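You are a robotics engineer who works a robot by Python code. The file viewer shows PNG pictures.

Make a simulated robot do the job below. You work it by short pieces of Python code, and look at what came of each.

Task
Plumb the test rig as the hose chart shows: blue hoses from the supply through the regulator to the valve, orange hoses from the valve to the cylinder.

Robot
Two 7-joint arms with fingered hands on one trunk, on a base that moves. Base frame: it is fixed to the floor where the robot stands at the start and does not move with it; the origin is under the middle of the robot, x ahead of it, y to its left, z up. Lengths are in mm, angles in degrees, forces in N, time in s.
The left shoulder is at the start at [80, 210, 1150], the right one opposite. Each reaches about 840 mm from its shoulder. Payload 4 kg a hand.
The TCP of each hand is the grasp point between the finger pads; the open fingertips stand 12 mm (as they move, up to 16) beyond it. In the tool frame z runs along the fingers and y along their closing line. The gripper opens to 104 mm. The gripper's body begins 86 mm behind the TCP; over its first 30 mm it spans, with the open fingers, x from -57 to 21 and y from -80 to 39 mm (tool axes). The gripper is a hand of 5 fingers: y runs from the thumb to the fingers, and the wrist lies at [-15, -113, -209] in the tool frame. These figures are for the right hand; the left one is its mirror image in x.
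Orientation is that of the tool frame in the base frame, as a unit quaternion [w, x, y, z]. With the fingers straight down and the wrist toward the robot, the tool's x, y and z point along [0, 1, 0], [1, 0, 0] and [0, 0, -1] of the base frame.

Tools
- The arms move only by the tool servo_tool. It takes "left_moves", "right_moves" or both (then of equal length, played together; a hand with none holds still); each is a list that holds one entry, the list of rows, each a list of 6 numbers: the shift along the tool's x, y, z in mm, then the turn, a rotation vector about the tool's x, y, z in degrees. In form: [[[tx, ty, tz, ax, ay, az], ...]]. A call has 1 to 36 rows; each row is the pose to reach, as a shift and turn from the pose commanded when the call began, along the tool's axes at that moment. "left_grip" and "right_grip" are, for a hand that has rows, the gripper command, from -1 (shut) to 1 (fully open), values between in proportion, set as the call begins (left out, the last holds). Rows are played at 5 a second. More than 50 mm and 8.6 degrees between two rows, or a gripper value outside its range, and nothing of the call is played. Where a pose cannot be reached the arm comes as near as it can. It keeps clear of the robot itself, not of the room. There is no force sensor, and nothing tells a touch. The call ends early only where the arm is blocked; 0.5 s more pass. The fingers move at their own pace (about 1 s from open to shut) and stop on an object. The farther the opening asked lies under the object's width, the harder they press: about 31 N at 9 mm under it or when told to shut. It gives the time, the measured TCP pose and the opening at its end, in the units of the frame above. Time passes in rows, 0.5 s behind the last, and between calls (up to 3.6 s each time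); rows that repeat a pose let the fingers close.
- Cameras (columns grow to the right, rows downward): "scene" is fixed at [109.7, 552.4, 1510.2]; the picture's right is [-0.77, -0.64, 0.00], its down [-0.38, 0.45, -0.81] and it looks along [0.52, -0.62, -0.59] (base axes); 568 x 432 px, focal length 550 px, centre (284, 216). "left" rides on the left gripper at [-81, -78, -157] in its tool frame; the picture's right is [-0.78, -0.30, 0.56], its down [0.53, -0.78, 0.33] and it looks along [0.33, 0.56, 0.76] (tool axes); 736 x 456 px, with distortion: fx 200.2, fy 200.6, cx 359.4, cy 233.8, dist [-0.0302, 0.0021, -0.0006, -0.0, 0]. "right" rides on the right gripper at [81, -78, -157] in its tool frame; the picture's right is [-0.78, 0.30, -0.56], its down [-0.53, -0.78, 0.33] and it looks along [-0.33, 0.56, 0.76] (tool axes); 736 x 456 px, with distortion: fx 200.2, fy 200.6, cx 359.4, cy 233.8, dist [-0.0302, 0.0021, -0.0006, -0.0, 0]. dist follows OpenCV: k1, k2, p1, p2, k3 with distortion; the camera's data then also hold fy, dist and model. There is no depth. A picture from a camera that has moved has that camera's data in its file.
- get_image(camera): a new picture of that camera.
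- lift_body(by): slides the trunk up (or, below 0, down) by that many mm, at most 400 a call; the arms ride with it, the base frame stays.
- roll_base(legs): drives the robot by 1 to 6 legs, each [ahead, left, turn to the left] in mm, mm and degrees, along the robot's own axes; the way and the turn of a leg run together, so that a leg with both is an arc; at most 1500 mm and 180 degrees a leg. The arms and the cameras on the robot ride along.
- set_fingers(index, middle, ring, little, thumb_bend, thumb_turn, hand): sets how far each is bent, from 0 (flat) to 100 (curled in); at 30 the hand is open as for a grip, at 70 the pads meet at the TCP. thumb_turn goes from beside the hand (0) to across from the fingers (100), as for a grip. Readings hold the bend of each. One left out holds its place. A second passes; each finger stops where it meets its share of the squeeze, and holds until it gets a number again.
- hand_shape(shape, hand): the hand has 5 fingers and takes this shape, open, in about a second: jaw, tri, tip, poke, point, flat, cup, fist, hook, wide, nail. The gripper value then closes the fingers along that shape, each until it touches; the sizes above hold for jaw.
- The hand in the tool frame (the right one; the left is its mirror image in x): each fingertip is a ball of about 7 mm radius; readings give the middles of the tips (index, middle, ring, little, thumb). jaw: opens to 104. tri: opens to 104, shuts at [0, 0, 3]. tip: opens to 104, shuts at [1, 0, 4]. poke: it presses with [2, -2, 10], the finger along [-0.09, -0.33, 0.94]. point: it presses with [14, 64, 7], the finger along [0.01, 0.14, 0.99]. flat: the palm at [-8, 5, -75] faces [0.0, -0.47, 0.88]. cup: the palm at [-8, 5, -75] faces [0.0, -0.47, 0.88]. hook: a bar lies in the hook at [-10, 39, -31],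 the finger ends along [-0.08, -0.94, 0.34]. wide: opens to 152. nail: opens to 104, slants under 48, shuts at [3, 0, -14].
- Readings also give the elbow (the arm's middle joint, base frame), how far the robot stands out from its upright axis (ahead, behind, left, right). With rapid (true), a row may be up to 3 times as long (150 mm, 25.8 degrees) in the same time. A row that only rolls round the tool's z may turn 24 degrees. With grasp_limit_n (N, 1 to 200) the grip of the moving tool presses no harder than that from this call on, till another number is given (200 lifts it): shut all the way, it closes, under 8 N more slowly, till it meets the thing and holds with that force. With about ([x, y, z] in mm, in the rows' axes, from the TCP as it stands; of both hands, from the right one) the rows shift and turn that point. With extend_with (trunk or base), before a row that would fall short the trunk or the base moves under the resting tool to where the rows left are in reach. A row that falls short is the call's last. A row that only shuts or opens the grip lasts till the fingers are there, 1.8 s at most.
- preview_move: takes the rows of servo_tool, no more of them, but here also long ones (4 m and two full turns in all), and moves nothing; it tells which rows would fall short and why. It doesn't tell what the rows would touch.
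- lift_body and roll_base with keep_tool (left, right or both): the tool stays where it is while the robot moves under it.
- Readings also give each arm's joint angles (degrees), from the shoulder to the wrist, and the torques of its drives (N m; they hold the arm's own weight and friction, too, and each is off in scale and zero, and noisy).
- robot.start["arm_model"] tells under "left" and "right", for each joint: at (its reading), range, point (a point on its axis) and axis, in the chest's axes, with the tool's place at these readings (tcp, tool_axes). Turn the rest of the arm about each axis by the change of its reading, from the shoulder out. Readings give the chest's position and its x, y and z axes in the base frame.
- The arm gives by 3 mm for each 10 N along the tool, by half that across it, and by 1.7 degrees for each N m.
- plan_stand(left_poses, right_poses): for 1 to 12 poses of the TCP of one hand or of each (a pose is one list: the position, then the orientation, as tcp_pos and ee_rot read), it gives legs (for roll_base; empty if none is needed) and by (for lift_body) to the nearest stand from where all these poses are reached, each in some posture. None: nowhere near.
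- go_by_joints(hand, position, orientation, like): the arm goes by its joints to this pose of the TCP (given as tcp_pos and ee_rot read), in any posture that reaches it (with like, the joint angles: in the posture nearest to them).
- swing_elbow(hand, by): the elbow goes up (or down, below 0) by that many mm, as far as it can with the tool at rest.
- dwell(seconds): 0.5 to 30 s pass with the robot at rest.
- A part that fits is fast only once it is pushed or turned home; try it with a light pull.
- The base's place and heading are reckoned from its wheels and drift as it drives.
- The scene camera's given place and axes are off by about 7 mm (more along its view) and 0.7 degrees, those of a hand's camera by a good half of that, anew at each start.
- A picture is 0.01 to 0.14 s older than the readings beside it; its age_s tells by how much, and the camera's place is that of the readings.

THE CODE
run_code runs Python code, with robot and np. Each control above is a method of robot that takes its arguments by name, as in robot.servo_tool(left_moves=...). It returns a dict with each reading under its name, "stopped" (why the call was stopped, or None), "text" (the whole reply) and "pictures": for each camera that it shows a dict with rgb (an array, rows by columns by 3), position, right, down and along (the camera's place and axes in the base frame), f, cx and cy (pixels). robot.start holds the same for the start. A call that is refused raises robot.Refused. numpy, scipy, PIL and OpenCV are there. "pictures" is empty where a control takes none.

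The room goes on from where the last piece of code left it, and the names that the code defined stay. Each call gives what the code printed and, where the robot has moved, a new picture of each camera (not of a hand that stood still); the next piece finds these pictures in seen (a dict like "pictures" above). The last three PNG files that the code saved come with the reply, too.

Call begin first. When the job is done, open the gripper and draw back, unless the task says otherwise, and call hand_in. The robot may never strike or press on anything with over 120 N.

Request:
begin()

```text
The code runs in /workdir/runs/start0.
clock: 0.0
left_tcp_pos: [515.5, 89.0, 1166.1]
left_ee_rot: [-0.001, 0.707, 0.707, 0.0]
left_opening: 103.7
left_shape: jaw
left_bend: [30.0, 30.0, 30.0, 30.0, 30.0, 97.0]
left_fingertips: [[-6.5, 58.3, 3.1], [10.7, 58.9, 3.0], [28.4, 59.7, 0.8], [43.0, 56.7, -19.7], [-0.1, -58.9, 1.8]]
left_joint angles: [-43.9, 87.5, 31.3, 87.9, -57.5, -115.4, -20.9]
left_joint torques: [0.22, 13.33, -2.98, 0.28, 0.36, 0.84, 0.05]
left_elbow: [289.4, -5.7, 1119.2]
right_tcp_pos: [473.8, -357.1, 1147.5]
right_ee_rot: [-0.001, 0.707, 0.707, 0.0]
right_opening: 103.8
right_shape: jaw
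right_bend: [30.0, 30.0, 30.0, 30.0, 30.0, 97.0]
right_fingertips: [[5.8, 57.6, 2.6], [-11.2, 60.0, 4.1], [-27.7, 59.0, -0.3], [-42.9, 57.0, -18.8], [-0.2, -59.3, 2.5]]
right_joint angles: [55.9, 83.1, -29.9, 93.7, 63.4, -115.4, 15.8]
right_joint torques: [0.79, 13.15, 2.04, 1.18, -0.4, 0.81, 0.21]
right_elbow: [240.0, -458.9, 1096.7]
trunk travel left (down, up): [-525.0, 315.0]
robot x, y, heading: [1.3, 1.3, 0.2]
stands out: [591.0, 270.0, 300.0, 533.0]
chest position: [3.0, -2.6, 1150.2]
chest axes: [[1.0, 0.0, -0.0027], [0.0, 1.0, 0.0015], [0.0027, -0.0015, 1.0]]
at 0 s; pictures: scene, right, left
```

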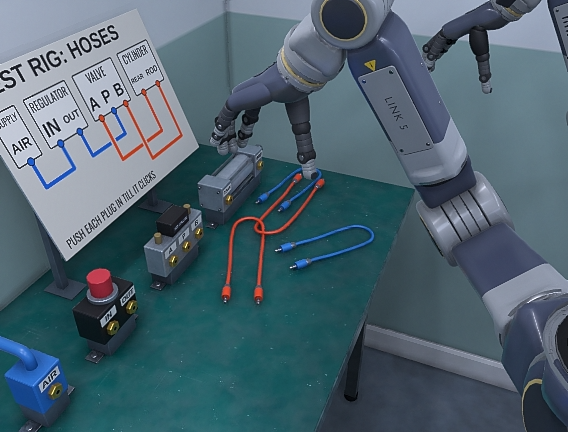

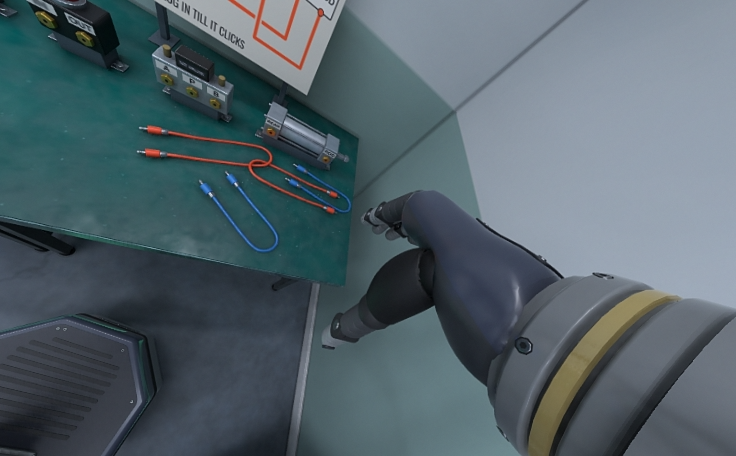

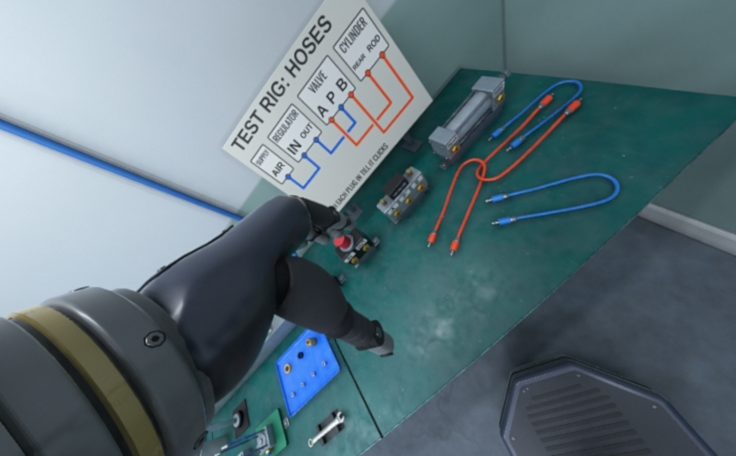

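```python
import cv2, json, time
from PIL import Image
st=robot.start
print(st.keys())
for k,v in st.items():
    if k not in('pictures','text'): print(k,v)
for c,p in st['pictures'].items():
    print(c,{k:v for k,v in p.items() if k!='rgb'})
def save(p,name,box=None,s=2):
    im=p['rgb'] if isinstance(p,dict) else p
    if box: im=im[box[1]:box[3],box[0]:box[2]]
    im=cv2.resize(im,None,fx=s,fy=s,interpolation=cv2.INTER_CUBIC)
    Image.fromarray(im).save(name)
save(st['pictures']['scene'],'a.png',s=2.5)
save(st['pictures']['right'],'b.png',(0,0,400,300),s=3.5)
save(st['pictures']['left'],'c.png',(220,0,660,300),s=3.2)
```

```text
dict_keys(['stopped', 'text', 'clock', 'left_tcp_pos', 'left_ee_rot', 'left_opening', 'left_shape', 'left_bend', 'left_fingertips', 'left_joint angles', 'left_joint torques', 'left_elbow', 'right_tcp_pos', 'right_ee_rot', 'right_opening', 'right_shape', 'right_bend', 'right_fingertips', 'right_joint angles', 'right_joint torques', 'right_elbow', 'trunk travel left (down, up)', 'robot x, y, heading', 'stands out', 'chest position', 'chest axes', 'pictures', 'arm_model'])
stopped None
clock 0.0
left_tcp_pos [515.5, 89.0, 1166.1]
left_ee_rot [-0.001, 0.707, 0.707, 0.0]
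left_opening 103.7
left_shape jaw
left_bend [30.0, 30.0, 30.0, 30.0, 30.0, 97.0]
left_fingertips [[-6.5, 58.3, 3.1], [10.7, 58.9, 3.0], [28.4, 59.7, 0.8], [43.0, 56.7, -19.7], [-0.1, -58.9, 1.8]]
left_joint angles [-43.9, 87.5, 31.3, 87.9, -57.5, -115.4, -20.9]
left_joint torques [0.22, 13.33, -2.98, 0.28, 0.36, 0.84, 0.05]
left_elbow [289.4, -5.7, 1119.2]
right_tcp_pos [473.8, -357.1, 1147.5]
right_ee_rot [-0.001, 0.707, 0.707, 0.0]
right_opening 103.8
right_shape jaw
right_bend [30.0, 30.0, 30.0, 30.0, 30.0, 97.0]
right_fingertips [[5.8, 57.6, 2.6], [-11.2, 60.0, 4.1], [-27.7, 59.0, -0.3], [-42.9, 57.0, -18.8], [-0.2, -59.3, 2.5]]
right_joint angles [55.9, 83.1, -29.9, 93.7, 63.4, -115.4, 15.8]
right_joint torques [0.79, 13.15, 2.04, 1.18, -0.4, 0.81, 0.21]
right_elbow [240.0, -458.9, 1096.7]
trunk travel left (down, up) [-525.0, 315.0]
robot x, y, heading [1.3, 1.3, 0.2]
stands out [591.0, 270.0, 300.0, 533.0]
chest position [3.0, -2.6, 1150.2]
chest axes [[1.0, 0.0, -0.0027], [0.0, 1.0, 0.0015], [0.0027, -0.0015, 1.0]]
arm_model {'left': {'at': [-43.94, 87.52, 31.34, 87.87, -57.52, -115.43, -20.91], 'range': [[-107.0, 107.0], [-66.0, 124.0], [-147.0, 147.0], [2.0, 147.0], [-164.0, 164.0], [-115.0, 115.0], [-172.0, 172.0]], 'point': [[76.7, 211.8, 70.0], [76.9, 211.7, 0.0], [141.7, 149.3, -3.6], [285.1, -3.3, -29.2], [310.5, 41.9, 54.0], [394.5, 108.1, 227.8], [436.9, 107.9, 172.0]], 'axis': [[-0.0027, 0.0015, 1.0], [-0.694, -0.72, -0.0008], [-0.7194, 0.6934, 0.0404], [-0.5779, -0.6298, 0.519], [-0.4118, -0.3241, -0.8517], [0.2841, -0.9337, 0.2179], [-0.6052, 0.0017, 0.7961]], 'slides': [False, False, False, False, False, False, False], 'tcp': [508.9, 92.6, 19.0], 'tool_axes': [[0.0, 1.0, -0.0021], [1.0, 0.0, 0.0043], [0.0043, -0.0021, -1.0]]}, 'right': {'at': [55.86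, 83.12, -29.94, 93.69, 63.37, -115.42, 15.83], 'range': [[-107.0, 107.0], [-66.0, 124.0], [-147.0, 147.0], [2.0, 147.0], [-164.0, 164.0], [-115.0, 115.0], [-172.0, 172.0]], 'point': [[76.7, -208.2, 70.6], [76.9, -208.3, 0.6], [127.1, -282.2, -9.9], [234.8, -458.8, -51.8], [264.5, -418.8, 32.7], [352.7, -368.2, 209.6], [395.1, -368.3, 153.9]], 'axis': [[0.0027, -0.0015, -1.0], [-0.8277, -0.5612, -0.0014], [0.5574, -0.8219, -0.1171], [-0.685, -0.535, 0.4944], [0.4322, 0.2479, 0.867], [0.2173, -0.9618, 0.1667], [0.605, -0.0013, -0.7962]], 'slides': [False, False, False, False, False, False, False], 'tcp': [467.0, -353.6, 0.8], 'tool_axes': [[-0.0001, 1.0, -0.0017], [1.0, 0.0001, 0.004], [0.004, -0.0017, -1.0]]}}
scene {'position': array([ 109.7,  552.4, 1510.2]), 'right': array([-0.7669, -0.6417,  0.    ]), 'down': array([-0.3763,  0.4497, -0.8101]), 'along': array([ 0.5198, -0.6213, -0.5863]), 'f': 550.2, 'cx': 284.0, 'cy': 216.0, 'age_s': 0.1}
right {'position': array([ 395.2, -276.5, 1305.3]), 'right': array([ 0.2963, -0.7771,  0.5553]), 'down': array([-0.7762, -0.5347, -0.334 ]), 'along': array([ 0.5565, -0.332 , -0.7616]), 'f': 200.2, 'cx': 359.4, 'cy': 233.8, 'fy': 200.6, 'dist': array([-0.0302,  0.0021, -0.0006, -0.    ,  0.    ]), 'model': 'radial', 'age_s': 0.049}
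left {'position': array([ 437.3,    8. , 1324.1]), 'right': array([-0.2967, -0.7759, -0.5567]), 'down': array([-0.7772,  0.535 , -0.3314]), 'along': array([ 0.555 ,  0.3343, -0.7617]), 'f': 200.2, 'cx': 359.4, 'cy': 233.8, 'fy': 200.6, 'dist': array([-0.0302,  0.0021, -0.0006, -0.    ,  0.    ]), 'model': 'radial', 'age_s': 0.025}
at 0 s; pictures: a.png, b.png, c.png
```

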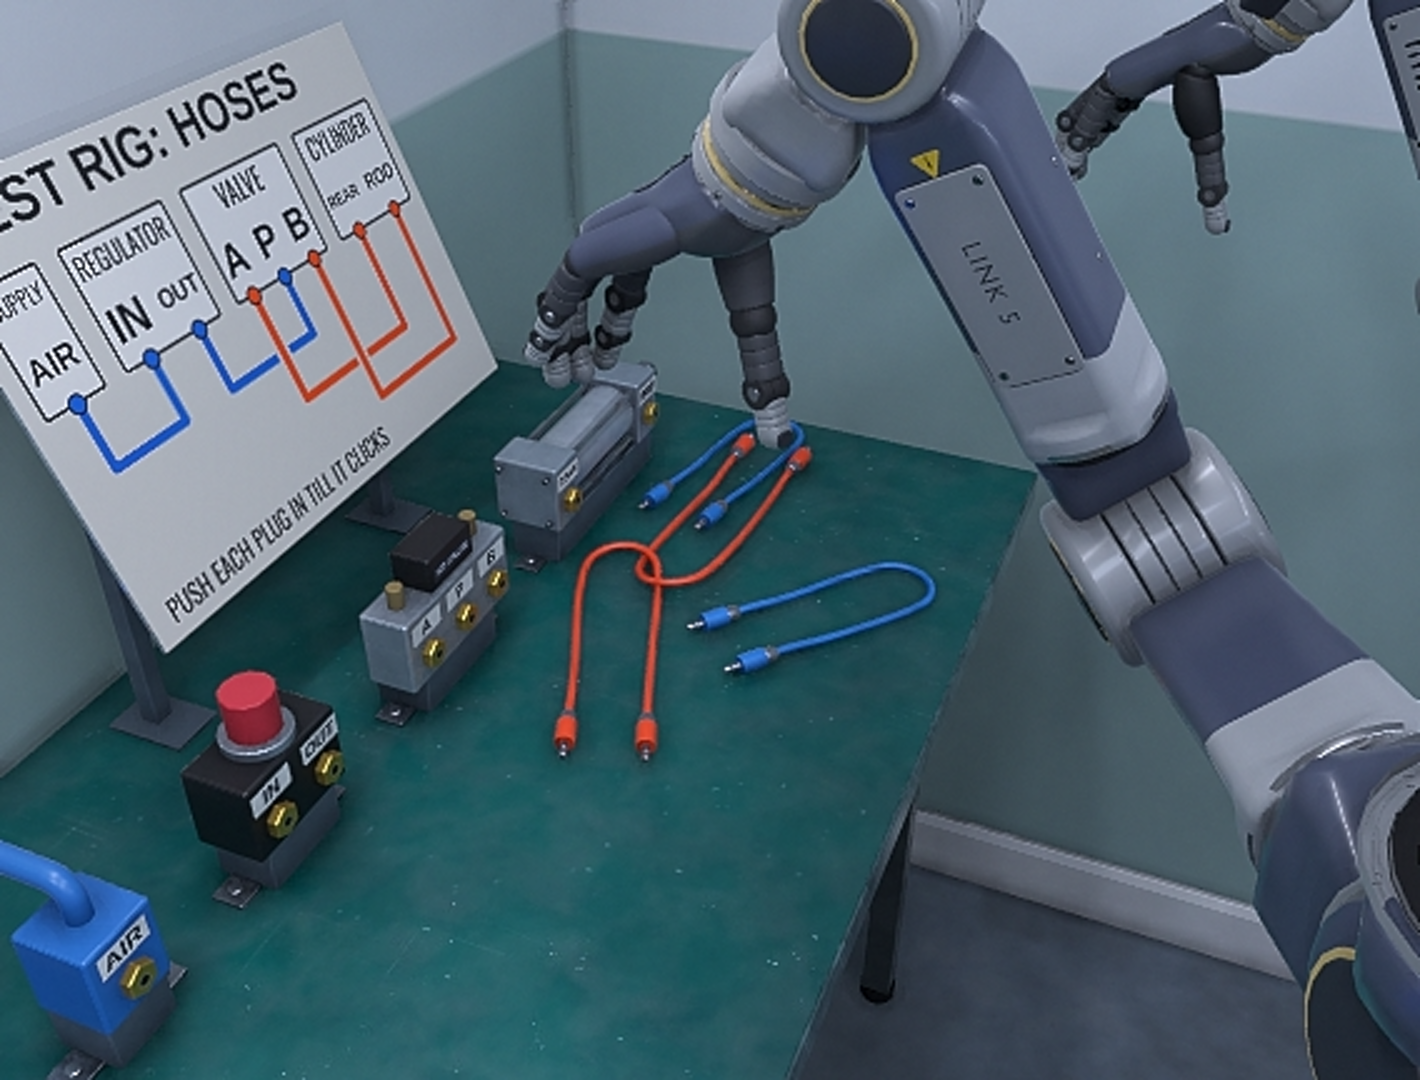

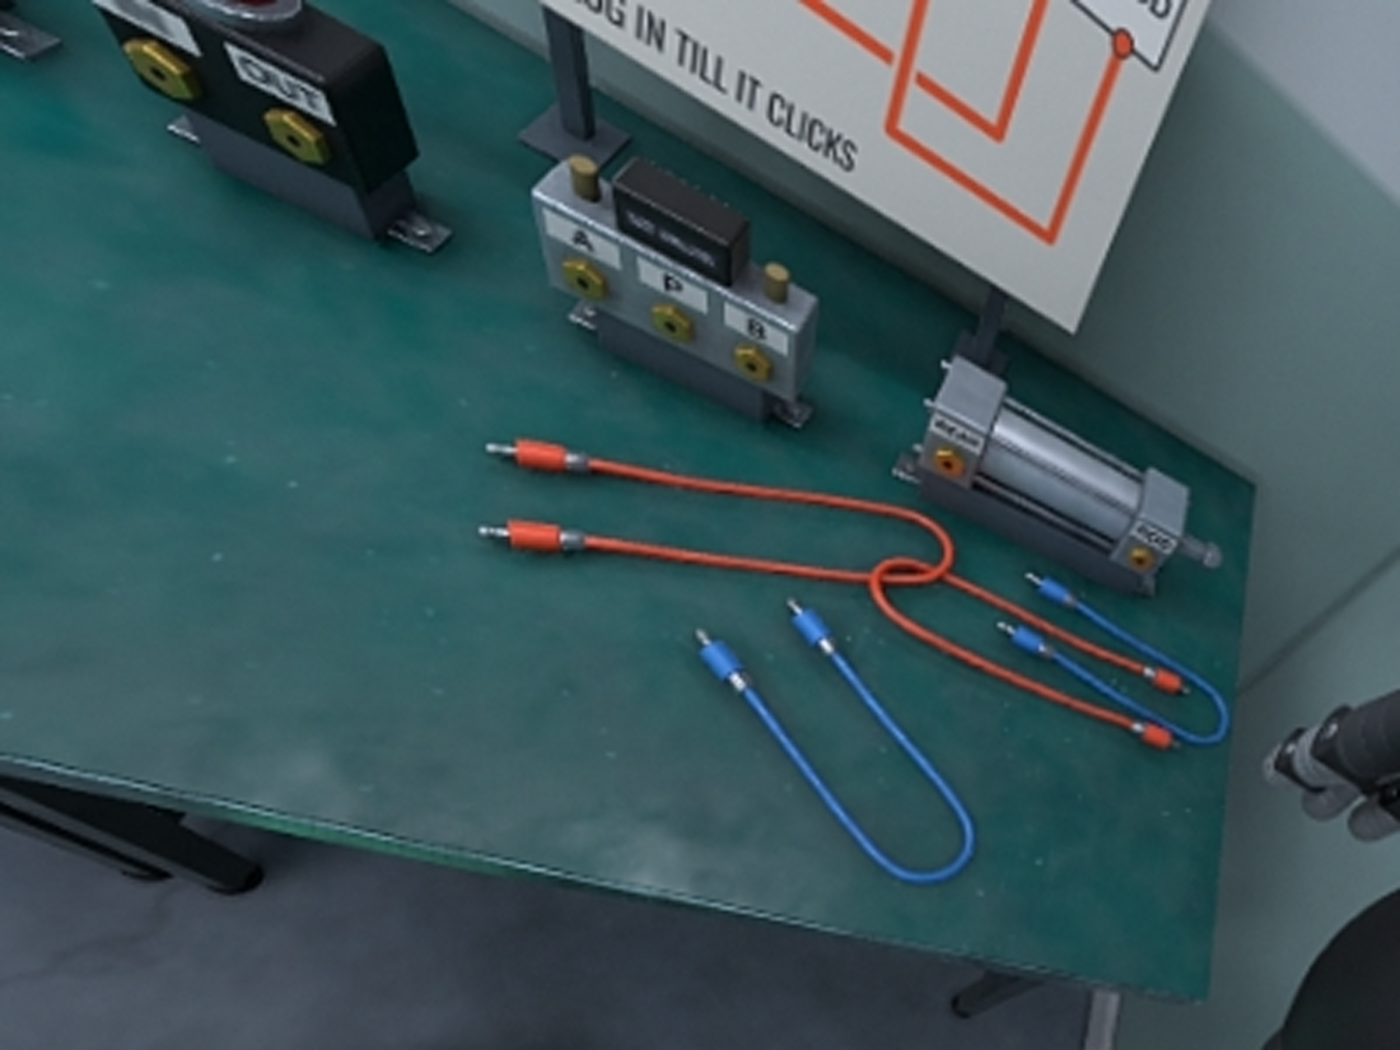

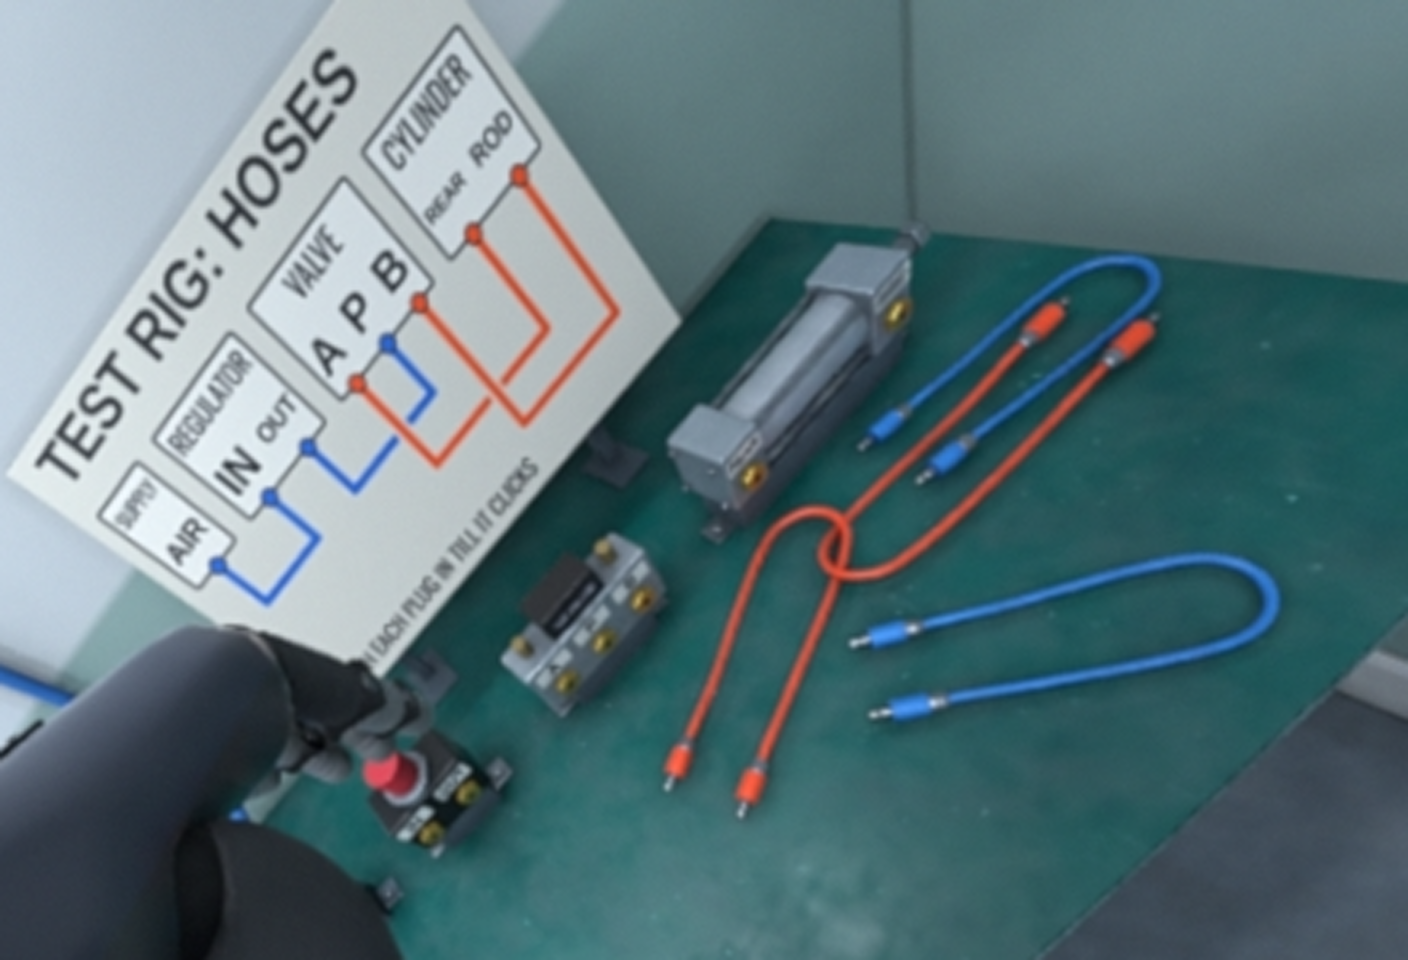

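```python
from scipy.spatial.transform import Rotation as Rot
from scipy.optimize import least_squares
np.set_printoptions(precision=2,suppress=True,linewidth=160)
def Kd(p):
    K=np.array([[p['f'],0,p['cx']],[0,p.get('fy',p['f']),p['cy']],[0,0,1.]])
    return K,np.array(p.get('dist',np.zeros(5)),float)
def camR(p):
    M=np.array([p['right'],p['down'],p['along']],float).T
    U,S,V=np.linalg.svd(M); return U@V
def ray(p,uv):
    K,d=Kd(p)
    x=cv2.undistortPointsIter(np.array([[uv]],float),K,d,None,None,(3,50,1e-9))[0,0]
    v=camR(p)@np.array([x[0],x[1],1.]); return np.array(p['position'],float),v/np.linalg.norm(v)
def proj(p,X):
    K,d=Kd(p); X=np.atleast_2d(np.array(X,float))
    Xc=(X-p['position'])@camR(p)
    uv=cv2.projectPoints(Xc,np.zeros(3),np.zeros(3),K,d)[0][:,0]
    return uv[0] if len(uv)==1 else uv
def tri(obs):
    A=np.zeros((3,3));b=np.zeros(3)
    for p,uv in obs:
        o,v=ray(p,uv);M=np.eye(3)-np.outer(v,v);A+=M;b+=M@o
    X=np.linalg.solve(A,b)
    r=least_squares(lambda X:np.concatenate([proj(p,X)-uv for p,uv in obs]),X)
    return r.x,r.fun
def onz(p,uv,z):
    o,v=ray(p,uv);return o+v*(z-o[2])/v[2]
P0=st['pictures'];S,R_,L_=P0['scene'],P0['right'],P0['left']
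def s_(u,v):return (S,np.array([(u+.5)/2.5-.5,(v+.5)/2.5-.5]))
def r_(u,v):return (R_,np.array([(u+.5)/3.5-.5,(v+.5)/3.5-.5]))
def l_(u,v):return (L_,np.array([(u+.5)/3.2-.5+220,(v+.5)/3.2-.5]))
F={'IN':[s_(286,820),r_(158,72),l_(430,835)],'OUT':[s_(332,769),r_(291,142),l_(470,793)],
'A':[s_(436,652),r_(583,282),l_(568,683)],'P':[s_(469,616),r_(670,324),l_(605,642)],'B':[s_(500,583),r_(751,366),l_(645,600)],
'REAR':[s_(574,498),r_(947,463),l_(755,477)],'ROD':[s_(653,411),r_(1139,558),l_(898,313)],
'o1a':[s_(566,729),r_(541,455),l_(678,762)],'o1b':[s_(646,733),r_(533,535),l_(750,786)],
'o2a':[s_(743,445),r_(1167,681),l_(1046,319)],'o2b':[s_(800,459),r_(1157,736),l_(1133,337)],
'b1a':[s_(715,618),r_(811,626),l_(885,634)],'b1b':[s_(752,660),r_(720,660),l_(910,707)],
'b2a':[s_(656,495),r_(1053,590),l_(886,425)],'b2b':[s_(711,515),r_(1026,640),l_(946,458)],
'corner':[s_(1036,474),r_(1207,1000)],'corner2':[r_(1256,486),l_(770,217)]}
for k,o in F.items():
    X,r=tri(o);print(k,X,r)
```

```text
IN [704.9  263.81 860.88] [-1.79 -2.68 -1.38  3.3  -1.45  1.35]
OUT [719.49 215.98 859.23] [-1.13 -2.43 -0.63  2.87 -2.41  2.24]
A [759.96  91.21 857.69] [-0.88 -2.69 -0.45  3.06 -2.41  2.29]
P [773.62  46.62 857.52] [-0.79 -2.92 -0.35  3.24 -2.52  2.46]
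B [787.49   1.14 855.78] [-0.43 -3.02 -0.03  3.27 -2.89  2.71]
REAR [ 828.67 -125.54  853.76] [ 0.43 -3.24  0.65  3.2  -3.19  2.92]
ROD [ 878.17 -284.3   853.5 ] [ 0.97 -4.38  1.38  3.37 -2.81  3.65]
o1a [668.76  51.77 806.14] [-0.41 -2.15 -0.11  3.18 -3.22  1.66]
o1b [620.31  16.22 806.07] [ 0.03 -2.28  0.36  3.2  -3.84  2.02]
o2a [ 834.6  -372.42  792.7 ] [ 2.14 -4.76  2.37  3.96 -3.87  3.83]
o2b [ 774.23 -388.63  793.56] [ 2.68 -5.06  2.62  3.97 -4.04  3.76]
b1a [ 672.   -126.5   801.95] [ 0.44 -3.19  0.88  3.75 -3.82  2.66]
b1b [ 613.97 -103.99  803.29] [ 0.98 -3.18  1.01  3.93 -4.7   2.51]
b2a [ 837.48 -240.68  796.1 ] [ 0.89 -3.88  1.41  3.84 -3.62  3.48]
b2b [ 775.37 -247.76  796.8 ] [ 1.18 -3.82  1.67  3.64 -3.7   3.41]
corner [ 594.95 -525.49  768.5 ] [-0.53 -0.25 -0.14  0.69]
corner2 [1134.11 -334.53  821.72] [-0.21  0.19 -0.13 -0.19]
at 0 s; pictures: none, as the robot has not moved
```

```python
from scipy.spatial.transform import Slerp
def q2R(q): return Rot.from_quat([q[1],q[2],q[3],q[0]]).as_matrix()
def R2q(R):
    q=Rot.from_matrix(R).as_quat(); return [float(q[3]),float(q[0]),float(q[1]),float(q[2])]
last=dict(st); cmd={}
def meas(h,r=None):
    r=r or last; return np.array(r[h+'_tcp_pos'],float),q2R(r[h+'_ee_rot'])
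def sync(hs=('left','right')):
    for h in hs: cmd[h]=meas(h)
sync()
def upd(r):
    for k,v in r.items():
        if k!='pictures': last[k]=v
    if r.get('stopped'): print('STOPPED:',r['stopped'])
    return r
for sh in ['tri','tip','nail','jaw']:
    r=upd(robot.hand_shape(shape=sh,hand='right'))
    print(sh,r['right_opening'],r['right_bend'],r['right_fingertips'])
    for g in (-0.3,-0.65):
        r=upd(robot.servo_tool(right_moves=[[[0]*6]*3],right_grip=g))
        print('  ',g,r['right_opening'],r['right_bend'],r['right_fingertips'])
print(r['text'])
print(r['pictures'].keys())
g=robot.get_image(camera='left');print(g.keys(),g['text'])
```

```text
tri 102.2 [31.0, 30.0, 92.0, 92.0, 30.0, 97.0] [[9.2, 58.4, 2.6], [-8.6, 59.2, 3.2], [-24.8, -7.8, -49.9], [-36.6, -9.7, -56.1], [-0.2, -59.3, 2.5]]
   -0.3 36.9 [56.0, 56.0, 95.0, 96.0, 55.0, 100.0] [[9.4, 25.8, 4.5], [-8.9, 24.6, 4.4], [-25.3, -6.8, -54.3], [-36.3, -8.2, -60.9], [0.1, -25.9, 3.4]]
   -0.65 14.1 [63.0, 64.0, 95.0, 96.0, 65.0, 100.0] [[8.9, 15.0, 4.7], [-9.5, 15.2, 4.4], [-25.0, -6.4, -55.9], [-35.7, -7.8, -61.5], [-0.5, -14.6, 2.7]]
tip 89.6 [32.0, 91.0, 95.0, 96.0, 35.0, 98.0] [[0.2, 57.8, 2.1], [-9.8, -5.6, -44.7], [-25.4, -7.1, -55.1], [-35.7, -7.8, -61.5], [-0.3, -58.6, 1.7]]
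   -0.3 35.9 [56.0, 93.0, 95.0, 96.0, 56.0, 100.0] [[1.4, 25.2, 4.0], [-9.3, -3.9, -47.6], [-25.4, -7.1, -55.1], [-36.4, -8.5, -61.4], [-0.7, -26.5, 2.7]]
   -0.65 18.4 [63.0, 93.0, 95.0, 96.0, 65.0, 100.0] [[0.6, 16.1, 4.1], [-9.3, -3.9, -47.6], [-25.4, -7.1, -55.1], [-36.1, -8.2, -62.6], [0.4, -18.0, 2.6]]
nail 95.3 [33.0, 93.0, 95.0, 96.0, 33.0, 97.0] [[-0.4, 54.5, 3.8], [-9.3, -3.9, -47.6], [-25.4, -7.1, -55.1], [-36.1, -8.2, -62.6], [0.4, -57.3, 2.8]]
   -0.3 35.6 [67.0, 93.0, 95.0, 96.0, 47.0, 100.0] [[1.6, 24.7, -13.9], [-9.3, -3.9, -47.6], [-25.1, -6.4, -56.1], [-36.3, -7.9, -62.2], [2.7, -26.2, -14.9]]
   -0.65 17.5 [72.0, 93.0, 95.0, 96.0, 50.0, 100.0] [[3.0, 16.2, -12.6], [-9.3, -3.9, -47.6], [-24.9, -7.8, -54.9], [-36.3, -7.9, -62.2], [2.9, -16.9, -15.0]]
jaw 94.5 [32.0, 33.0, 35.0, 39.0, 34.0, 97.0] [[5.2, 56.3, 3.1], [-10.9, 55.2, 4.1], [-26.6, 52.2, 0.1], [-44.4, 48.7, -14.8], [0.5, -57.9, 2.1]]
   -0.3 37.3 [56.0, 56.0, 56.0, 56.0, 56.0, 100.0] [[5.9, 24.5, 3.6], [-11.4, 25.2, 4.1], [-27.6, 25.8, 0.1], [-42.3, 28.5, -11.9], [-0.8, -26.5, 3.6]]
   -0.65 17.5 [62.0, 63.0, 63.0, 63.0, 63.0, 100.0] [[5.9, 16.1, 3.8], [-10.5, 15.8, 3.8], [-27.6, 16.9, 0.7], [-41.5, 19.2, -12.2], [0.1, -17.2, 3.1]]
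clock: 18.7
left_tcp_pos: [515.4, 89.3, 1166.6]
left_ee_rot: [-0.001, 0.707, 0.707, 0.0]
left_opening: 103.7
left_shape: jaw
left_bend: [30.0, 30.0, 30.0, 30.0, 30.0, 97.0]
left_fingertips: [[-6.5, 58.3, 3.1], [10.7, 58.9, 3.0], [28.4, 59.7, 0.8], [43.0, 56.7, -19.7], [-0.1, -58.9, 1.8]]
left_joint angles: [-43.9, 87.6, 31.3, 87.7, -57.6, -115.5, -21.0]
left_joint torques: [0.22, 13.29, -3.01, 0.33, 0.34, 0.84, 0.02]
left_elbow: [289.4, -5.7, 1119.2]
right_tcp_pos: [471.1, -356.3, 1148.6]
right_ee_rot: [-0.001, 0.707, 0.707, 0.0]
right_opening: 17.5
right_shape: jaw
right_bend: [62.0, 63.0, 63.0, 63.0, 63.0, 100.0]
right_fingertips: [[5.9, 16.1, 3.8], [-10.5, 15.8, 3.8], [-27.6, 16.9, 0.7], [-41.5, 19.2, -12.2], [0.1, -17.2, 3.1]]
right_joint angles: [55.8, 83.3, -29.8, 93.9, 63.6, -115.7, 16.1]
right_joint torques: [0.05, 12.73, 1.45, 0.74, -0.39, 0.73, 0.18]
right_elbow: [239.0, -461.3, 1096.7]
right joints allow a turn about the tool's z of: [40.0, -80.0]
trunk travel left (down, up): [-525.0, 315.0]
robot x, y, heading: [1.3, 1.3, 0.2]
stands out: [591.0, 270.0, 300.0, 533.0]
chest position: [2.9, -2.6, 1150.2]
chest axes: [[1.0, 0.0, -0.0026], [0.0, 1.0, 0.0015], [0.0026, -0.0015, 1.0]]
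dict_keys([])
dict_keys(['stopped', 'text', 'taken', 'pictures']) taken
at 19 s; pictures: scene, right
```

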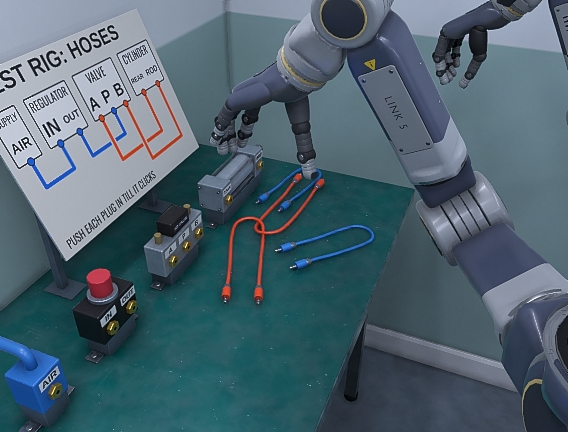

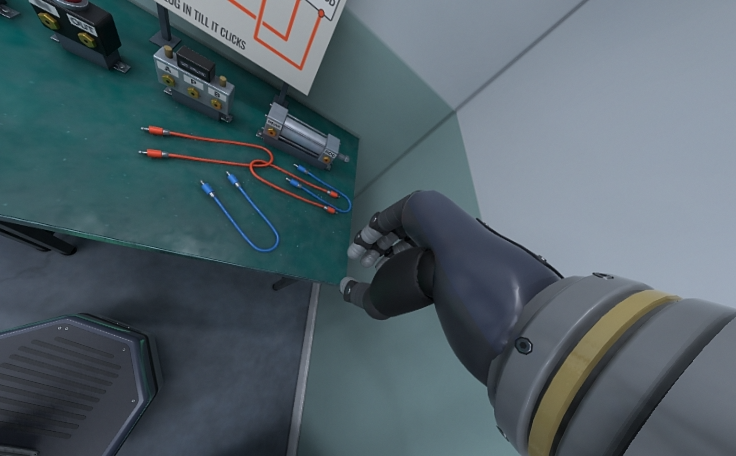

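```python
AM=st['arm_model']
def fk(h,q):
    m=AM[h];R=np.eye(3);t=np.zeros(3);pts=[]
    for i in range(7):
        a=np.array(m['axis'][i]);a=a/np.linalg.norm(a);p=np.array(m['point'][i])
        pts.append(R@p+t)
        th=np.radians(q[i]-m['at'][i]);Kx=np.array([[0,-a[2],a[1]],[a[2],0,-a[0]],[-a[1],a[0],0]])
        Ri=np.eye(3)+np.sin(th)*Kx+(1-np.cos(th))*Kx@Kx
        t=R@(p-Ri@p)+t;R=R@Ri
    T=np.array(m['tool_axes']).T
    return R@np.array(m['tcp'])+t,R@T,pts
def ik(h,p,R,q0,w=0.02):
    rg=np.array(AM[h]['range']);q0=np.clip(q0,rg[:,0]+1,rg[:,1]-1);mid=rg.mean(1);hw=(rg[:,1]-rg[:,0])/2
    def f(q):
        pp,RR,_=fk(h,q);return np.r_[pp-p,Rot.from_matrix(RR.T@R).as_rotvec()*300,w*20*((q-mid)/hw)**3]
    r=least_squares(f,q0,bounds=(rg[:,0],rg[:,1]),max_nfev=60)
    return r.x,np.linalg.norm(r.fun[:6])
def Rz(a):return Rot.from_euler('z',a,degrees=True).as_matrix()
def gripR(h,yaw,tilt=0,roll=0):
    # plug heading yaw (deg), hand leaning back by tilt, rolled about plug axis by roll
    d=np.array([1.,0,0]);z=np.array([0,0,-1.]);x=d if h=='right' else -d
    R=np.array([x,np.cross(z,x),z]).T
    return Rz(yaw)@Rot.from_euler('x',roll,degrees=True).as_matrix()@Rot.from_euler('y',-tilt,degrees=True).as_matrix()@R
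print(fk('right',last['right_joint angles'])[0]+np.array(last['chest position']),last['right_tcp_pos'])
for h in ['right']:
  for dz in (-350,-250):
    for x in (500,620):
      for y in (-400,-200,0):
        out=[]
        for yaw in (-120,-60,0,45,90,130,180):
            q,e=ik(h,np.array([x,y,dz]),gripR(h,yaw,10),np.array(AM[h]['at']))
            out.append('%d:e%.0f j6 %.0f j7 %.0f'%(yaw,e,q[5],q[6]))
        print(dz,x,y,out)
```

```text
[ 468.54 -354.75 1152.24] [471.1, -356.3, 1148.6]
-350 500 -400 ['-120:e2 j6 -114 j7 -166', '-60:e0 j6 -109 j7 122', '0:e0 j6 -99 j7 84', '45:e0 j6 -77 j7 33', '90:e0 j6 -80 j7 -22', '130:e0 j6 -91 j7 -59', '180:e0 j6 -103 j7 -109']
-350 500 -200 ['-120:e0 j6 -109 j7 -130', '-60:e0 j6 -108 j7 140', '0:e0 j6 -109 j7 96', '45:e0 j6 -90 j7 66', '90:e0 j6 -75 j7 13', '130:e0 j6 -79 j7 -28', '180:e0 j6 -101 j7 -77']
-350 500 0 ['-120:e0 j6 -107 j7 -125', '-60:e17 j6 -112 j7 172', '0:e0 j6 -112 j7 117', '45:e0 j6 -103 j7 96', '90:e0 j6 -74 j7 67', '130:e0 j6 -64 j7 6', '180:e0 j6 -83 j7 -57']
-350 620 -400 ['-120:e90 j6 -107 j7 -164', '-60:e31 j6 -98 j7 146', '0:e0 j6 -88 j7 89', '45:e0 j6 -69 j7 42', '90:e0 j6 -68 j7 -20', '130:e0 j6 -77 j7 -74', '180:e67 j6 -95 j7 -114']
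-350 620 -200 ['-120:e66 j6 -107 j7 -146', '-60:e34 j6 -106 j7 163', '0:e0 j6 -101 j7 109', '45:e0 j6 -82 j7 67', '90:e0 j6 -63 j7 19', '130:e0 j6 -65 j7 -35', '180:e17 j6 -91 j7 -99']
-350 620 0 ['-120:e88 j6 -101 j7 -129', '-60:e86 j6 -105 j7 172', '0:e5 j6 -91 j7 131', '45:e0 j6 -87 j7 94', '90:e0 j6 -63 j7 51', '130:e0 j6 -57 j7 -11', '180:e16 j6 -80 j7 -85']
-250 500 -400 ['-120:e1 j6 -115 j7 -161', '-60:e0 j6 -107 j7 109', '0:e0 j6 -112 j7 72', '45:e0 j6 -92 j7 47', '90:e0 j6 -90 j7 -9', '130:e0 j6 -98 j7 -48', '180:e0 j6 -107 j7 -99']
-250 500 -200 ['-120:e0 j6 -113 j7 -123', '-60:e0 j6 -107 j7 133', '0:e0 j6 -105 j7 72', '45:e0 j6 -109 j7 76', '90:e0 j6 -85 j7 31', '130:e0 j6 -88 j7 -17', '180:e0 j6 -108 j7 -65']
-250 500 0 ['-120:e0 j6 -112 j7 -111', '-60:e6 j6 -115 j7 172', '0:e0 j6 -105 j7 100', '45:e0 j6 -112 j7 119', '90:e0 j6 -81 j7 77', '130:e0 j6 -72 j7 16', '180:e0 j6 -89 j7 -46']
-250 620 -400 ['-120:e80 j6 -115 j7 -164', '-60:e20 j6 -108 j7 141', '0:e0 j6 -96 j7 74', '45:e0 j6 -83 j7 44', '90:e0 j6 -78 j7 -11', '130:e0 j6 -83 j7 -60', '180:e56 j6 -104 j7 -109']
-250 620 -200 ['-120:e56 j6 -115 j7 -144', '-60:e22 j6 -115 j7 158', '0:e0 j6 -113 j7 99', '45:e0 j6 -96 j7 71', '90:e0 j6 -68 j7 32', '130:e0 j6 -73 j7 -26', '180:e5 j6 -100 j7 -94']
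-250 620 0 ['-120:e78 j6 -110 j7 -126', '-60:e75 j6 -115 j7 172', '0:e0 j6 -104 j7 120', '45:e0 j6 -99 j7 95', '90:e0 j6 -70 j7 59', '130:e0 j6 -64 j7 -2', '180:e3 j6 -89 j7 -79']
at 19 s; pictures: none, as the robot has not moved
```

```python
ang=17.3;U=Rz(ang)@[1,0,0];V=Rz(ang)@[0,1,0]
def uvz(X):return np.array([X@U,X@V,X[2]])
def xyz(u,v,z):return u*U+v*V+np.array([0,0,z])
for uv in [(311,290),(300,370),(288,450)]: print('wall foot',uvz(onz(R_,uv,0)))
for uv in [(0,217),(200,259),(345,285),(359,138)]: print('edge',uvz(onz(R_,uv,790)))
for uv in [(70,253),(275,288)]: print('leg',uvz(onz(R_,uv,0)))
for uv in [(85,315),(150,335),(160,385),(130,440)]: print('base',onz(R_,uv,0),onz(R_,uv,200))
print('AIR',uvz(onz(S,s_(141,977)[1],860)))
for k,o in F.items(): print(k,uvz(tri(o)[0]))

def rows_to(h,poses,step=30,astep=6.,hold=0):
    p0,R0=cmd[h];pa,Ra=p0,R0;out=[]
    for p,R in poses:
        p=np.array(p,float);rv=Rot.from_matrix(Ra.T@R).as_rotvec()
        n=max(1,int(np.ceil(max(np.linalg.norm(p-pa)/step,np.degrees(np.linalg.norm(rv))/astep))))
        for i in range(1,n+1):
            out.append((pa+(p-pa)*i/n,Ra@Rot.from_rotvec(rv*i/n).as_matrix()))
        pa,Ra=p,R
    return out+[out[-1]]*hold
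def rel(h,pl):
    p0,R0=cmd[h]
    return [[float(x) for x in np.r_[R0.T@(p-p0),np.degrees(Rot.from_matrix(R0.T@R).as_rotvec())]] for p,R in pl]
def err(h):
    p,R=meas(h);return p-cmd[h][0],np.degrees(Rot.from_matrix(R@cmd[h][1].T).as_rotvec())
def move(h,p=None,R=None,grip=None,step=30,astep=6.,hold=0,via=(),quiet=False,**kw):
    p=cmd[h][0] if p is None else p;R=cmd[h][1] if R is None else R
    pl=rows_to(h,list(via)+[(p,R)],step,astep,hold)
    while pl:
        ch,pl=pl[:36],pl[36:]
        a={h+'_moves':[rel(h,ch)]}
        if grip is not None:a[h+'_grip']=float(grip)
        r=upd(robot.servo_tool(**a,**kw));cmd[h]=ch[-1]
        e,ea=err(h)
        if r.get('stopped') or np.linalg.norm(e)>12:
            print('SHORT',h,e,ea,[l for l in r['text'].split('\n') if not any(l.startswith(k) for k in last)]);sync([h]);return False
    if not quiet: print(h,'at',uvz(meas(h)[0]),'err',uvz(e),ea,'open',last[h+'_opening'],'q',np.round(last[h+'_joint angles']).astype(int).tolist())
    return True
def preview(h,p,R,via=()):
    pl=rows_to(h,list(via)+[(p,R)],60,12)
    r=robot.preview_move(**{h+'_moves':[rel(h,pl)]});print(r['text'])
def pic(c):
    p=dict(robot.get_image(camera=c)['pictures'][c])
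    if c!='scene':p['tcp']=meas(c)
    p['cam']=c
    return p
sync()
preview('right',cmd['right'][0]+[0,0,-100],gripR('right',60,10))
```

```text
wall foot [ 514.66 -855.48    0.  ]
wall foot [  64.12 -859.92    0.  ]
wall foot [-285.6  -856.21    0.  ]
edge [411.36 -50.19 790.  ]
edge [ 407.87 -317.63  790.  ]
edge [ 410.4  -668.59  790.  ]
edge [1035.16 -677.95  790.  ]
leg [500.65 223.7    0.  ]
leg [ 493.28 -628.53    0.  ]
base [235.19 156.7    0.  ] [259.71  90.33 200.  ]
base [246.91 -79.06   0.  ] [ 269.63 -109.31  200.  ]
base [  96.46 -230.6     0.  ] [ 142.23 -237.63  200.  ]
base [ -83.81 -252.93    0.  ] [ -10.41 -256.54  200.  ]
AIR [748.9  173.41 860.  ]
IN [751.46  42.25 860.88]
OUT [751.17  -7.75 859.23]
A [ 752.7  -138.91  857.69]
P [ 752.48 -185.55  857.52]
B [ 752.21 -233.09  855.78]
REAR [ 753.85 -366.28  853.76]
ROD [ 753.9  -532.58  853.5 ]
o1a [ 653.9  -149.45  806.14]
o1b [ 597.08 -168.98  806.07]
o2a [ 686.1  -603.76  792.7 ]
o2b [ 623.64 -601.28  793.56]
b1a [ 603.98 -320.61  801.95]
b1b [ 555.27 -281.87  803.29]
b2a [ 728.02 -478.83  796.1 ]
b2b [ 666.61 -467.13  796.8 ]
corner [ 411.77 -678.64  768.5 ]
corner2 [ 983.32 -656.65  821.72]
every row is in reach
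right fingertips at the last pose, as now bent (base frame): [[490.0, -359.0, 1045.0], [481.0, -373.0, 1042.0], [473.0, -388.0, 1043.0], [467.0, -403.0, 1053.0], [457.0, -347.0, 1045.0]]
at 19 s; pictures: scene
```

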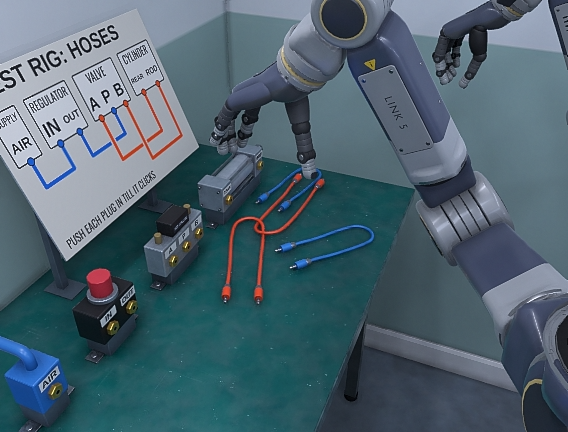

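```python
r=upd(robot.roll_base(legs=[[150,-50,17.1]]));print(r['text']);sync()
print(uvz(np.r_[last['robot x, y, heading'][:2],0]))
```

```text
clock: 20.7
left_tcp_pos: [624.0, 217.8, 1165.7]
left_ee_rot: [-0.003, 0.589, 0.808, -0.002]
left_opening: 103.7
left_shape: jaw
left_bend: [30.0, 30.0, 30.0, 30.0, 30.0, 97.0]
left_fingertips: [[-6.5, 58.3, 3.1], [10.7, 58.9, 3.0], [28.4, 59.7, 0.8], [43.0, 56.7, -19.7], [-0.1, -58.9, 1.8]]
left_joint angles: [-43.9, 87.5, 31.4, 87.7, -57.5, -115.4, -20.9]
left_joint torques: [-0.25, 13.56, -3.26, 0.64, 0.25, 0.74, -0.01]
left_elbow: [437.5, 58.2, 1118.1]
right_tcp_pos: [719.7, -220.4, 1147.2]
right_ee_rot: [-0.002, 0.59, 0.807, -0.002]
right_opening: 17.5
right_shape: jaw
right_bend: [62.0, 63.0, 63.0, 63.0, 63.0, 100.0]
right_fingertips: [[5.9, 16.1, 3.8], [-10.5, 15.8, 3.8], [-27.6, 16.9, 0.7], [-41.5, 19.2, -12.2], [0.1, -17.2, 3.1]]
right_joint angles: [55.8, 83.3, -29.8, 93.8, 63.5, -115.7, 16.1]
right_joint torques: [1.43, 13.22, 2.12, 1.45, -0.38, 0.69, 0.27]
right_elbow: [527.8, -392.6, 1094.9]
trunk travel left (down, up): [-525.0, 315.0]
robot x, y, heading: [156.5, -24.4, 17.6]
stands out: [593.0, 270.0, 299.0, 533.0]
chest position: [164.4, -27.4, 1150.2]
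chest axes: [[0.9521, 0.3056, -0.0039], [-0.3056, 0.9522, 0.0016], [0.0042, -0.0003, 1.0]]
[142.16 -69.84   0.  ]
at 21 s; pictures: scene, right, left
```

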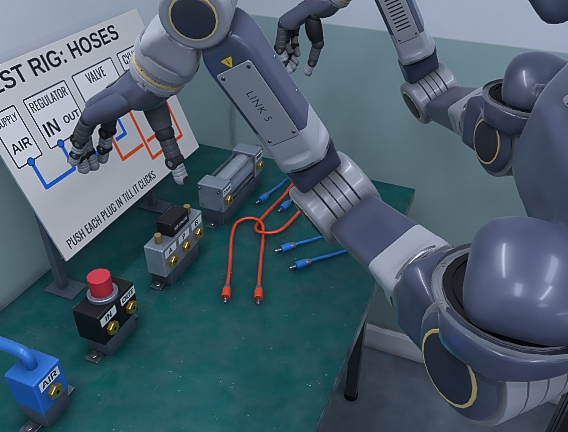

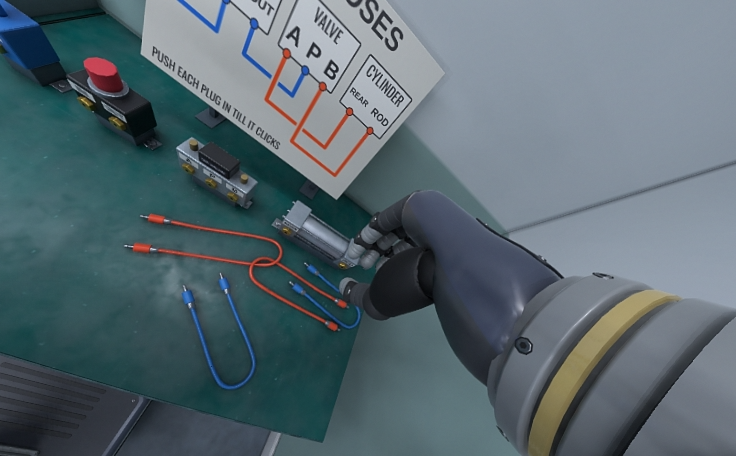

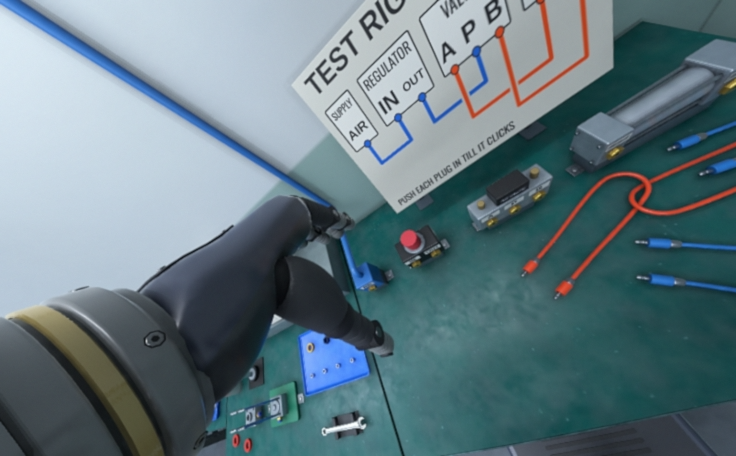

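```python
def G(h,yaw,tilt=0,roll=0):return gripR(h,ang+yaw,tilt,roll)
upd(robot.hand_shape(shape='tri',hand='right'));upd(robot.hand_shape(shape='tri',hand='left'));sync()
move('left',xyz(620,250,1080),G('left',-70),grip=-0.3)
CAL=[]
for (u,v,z,yaw,t,ro) in [(600,-380,1050,90,0,0),(600,-380,960,50,10,0),(620,-300,950,0,35,0),(620,-150,950,10,40,10),(600,-100,960,60,20,-20),(640,-200,980,120,0,0),(600,-480,960,30,35,0),(620,-500,980,100,0,-10)]:
    ok=move('right',xyz(u,v,z),G('right',yaw,t,ro),grip=-0.3,hold=1)
    upd(robot.dwell(seconds=0.5))
    CAL.append(pic('right'))
def sheet(ps,name,cols=2,s=1):
    ims=[p['rgb'] if isinstance(p,dict) else p for p in ps]
    H=max(i.shape[0] for i in ims);W=max(i.shape[1] for i in ims)
    rows=(len(ims)+cols-1)//cols;M=np.zeros((rows*H,cols*W,3),np.uint8)
    for i,im in enumerate(ims):M[i//cols*H:i//cols*H+im.shape[0],i%cols*W:i%cols*W+im.shape[1]]=im
    save(M,name,s=s)
sheet(CAL[:4],'a.png');sheet(CAL[4:],'b.png')
```

```text
left at [ 620.31  250.36 1078.8 ] err [ 0.31  0.36 -1.2 ] [-0.   -0.   -0.02] open 36.0 q [-33, 91, 61, 107, -70, -95, -48]
right at [ 600.29 -381.57 1049.2 ] err [ 0.29 -1.57 -0.8 ] [-0.12  0.23 -0.15] open 33.3 q [70, 76, -54, 113, 67, -98, 29]
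right at [ 598.26 -378.32  958.2 ] err [-1.74  1.68 -1.8 ] [0.09 0.41 0.15] open 36.8 q [70, 61, -70, 122, 37, -102, 72]
right at [ 619.69 -300.79  949.8 ] err [-0.31 -0.79 -0.2 ] [-0.17  0.12  0.02] open 36.8 q [-48, 26, 34, 117, -60, -101, 83]
SHORT right [ 10.54 -37.66  -2.  ] [-3.09  0.33 -2.46] []
SHORT right [ 44.21 -79.35 -12.5 ] [ 32.36   9.86 -48.84] []
right at [ 642.02 -200.49  980.7 ] err [ 2.02 -0.49  0.7 ] [ 0.08  0.21 -0.01] open 36.8 q [-36, 54, 45, 107, -16, -116, -46]
right at [ 598.73 -478.39  959.9 ] err [-1.27  1.61 -0.1 ] [ 0.   -0.48  0.01] open 36.8 q [-20, 57, 79, 121, -20, -92, -9]
right at [ 621.51 -499.73  981.1 ] err [1.51 0.27 1.1 ] [ 0.05 -0.01  0.3 ] open 36.8 q [3, 66, 64, 99, -14, -116, -76]
at 51 s; pictures: scene, right, left, a.png, b.png
```

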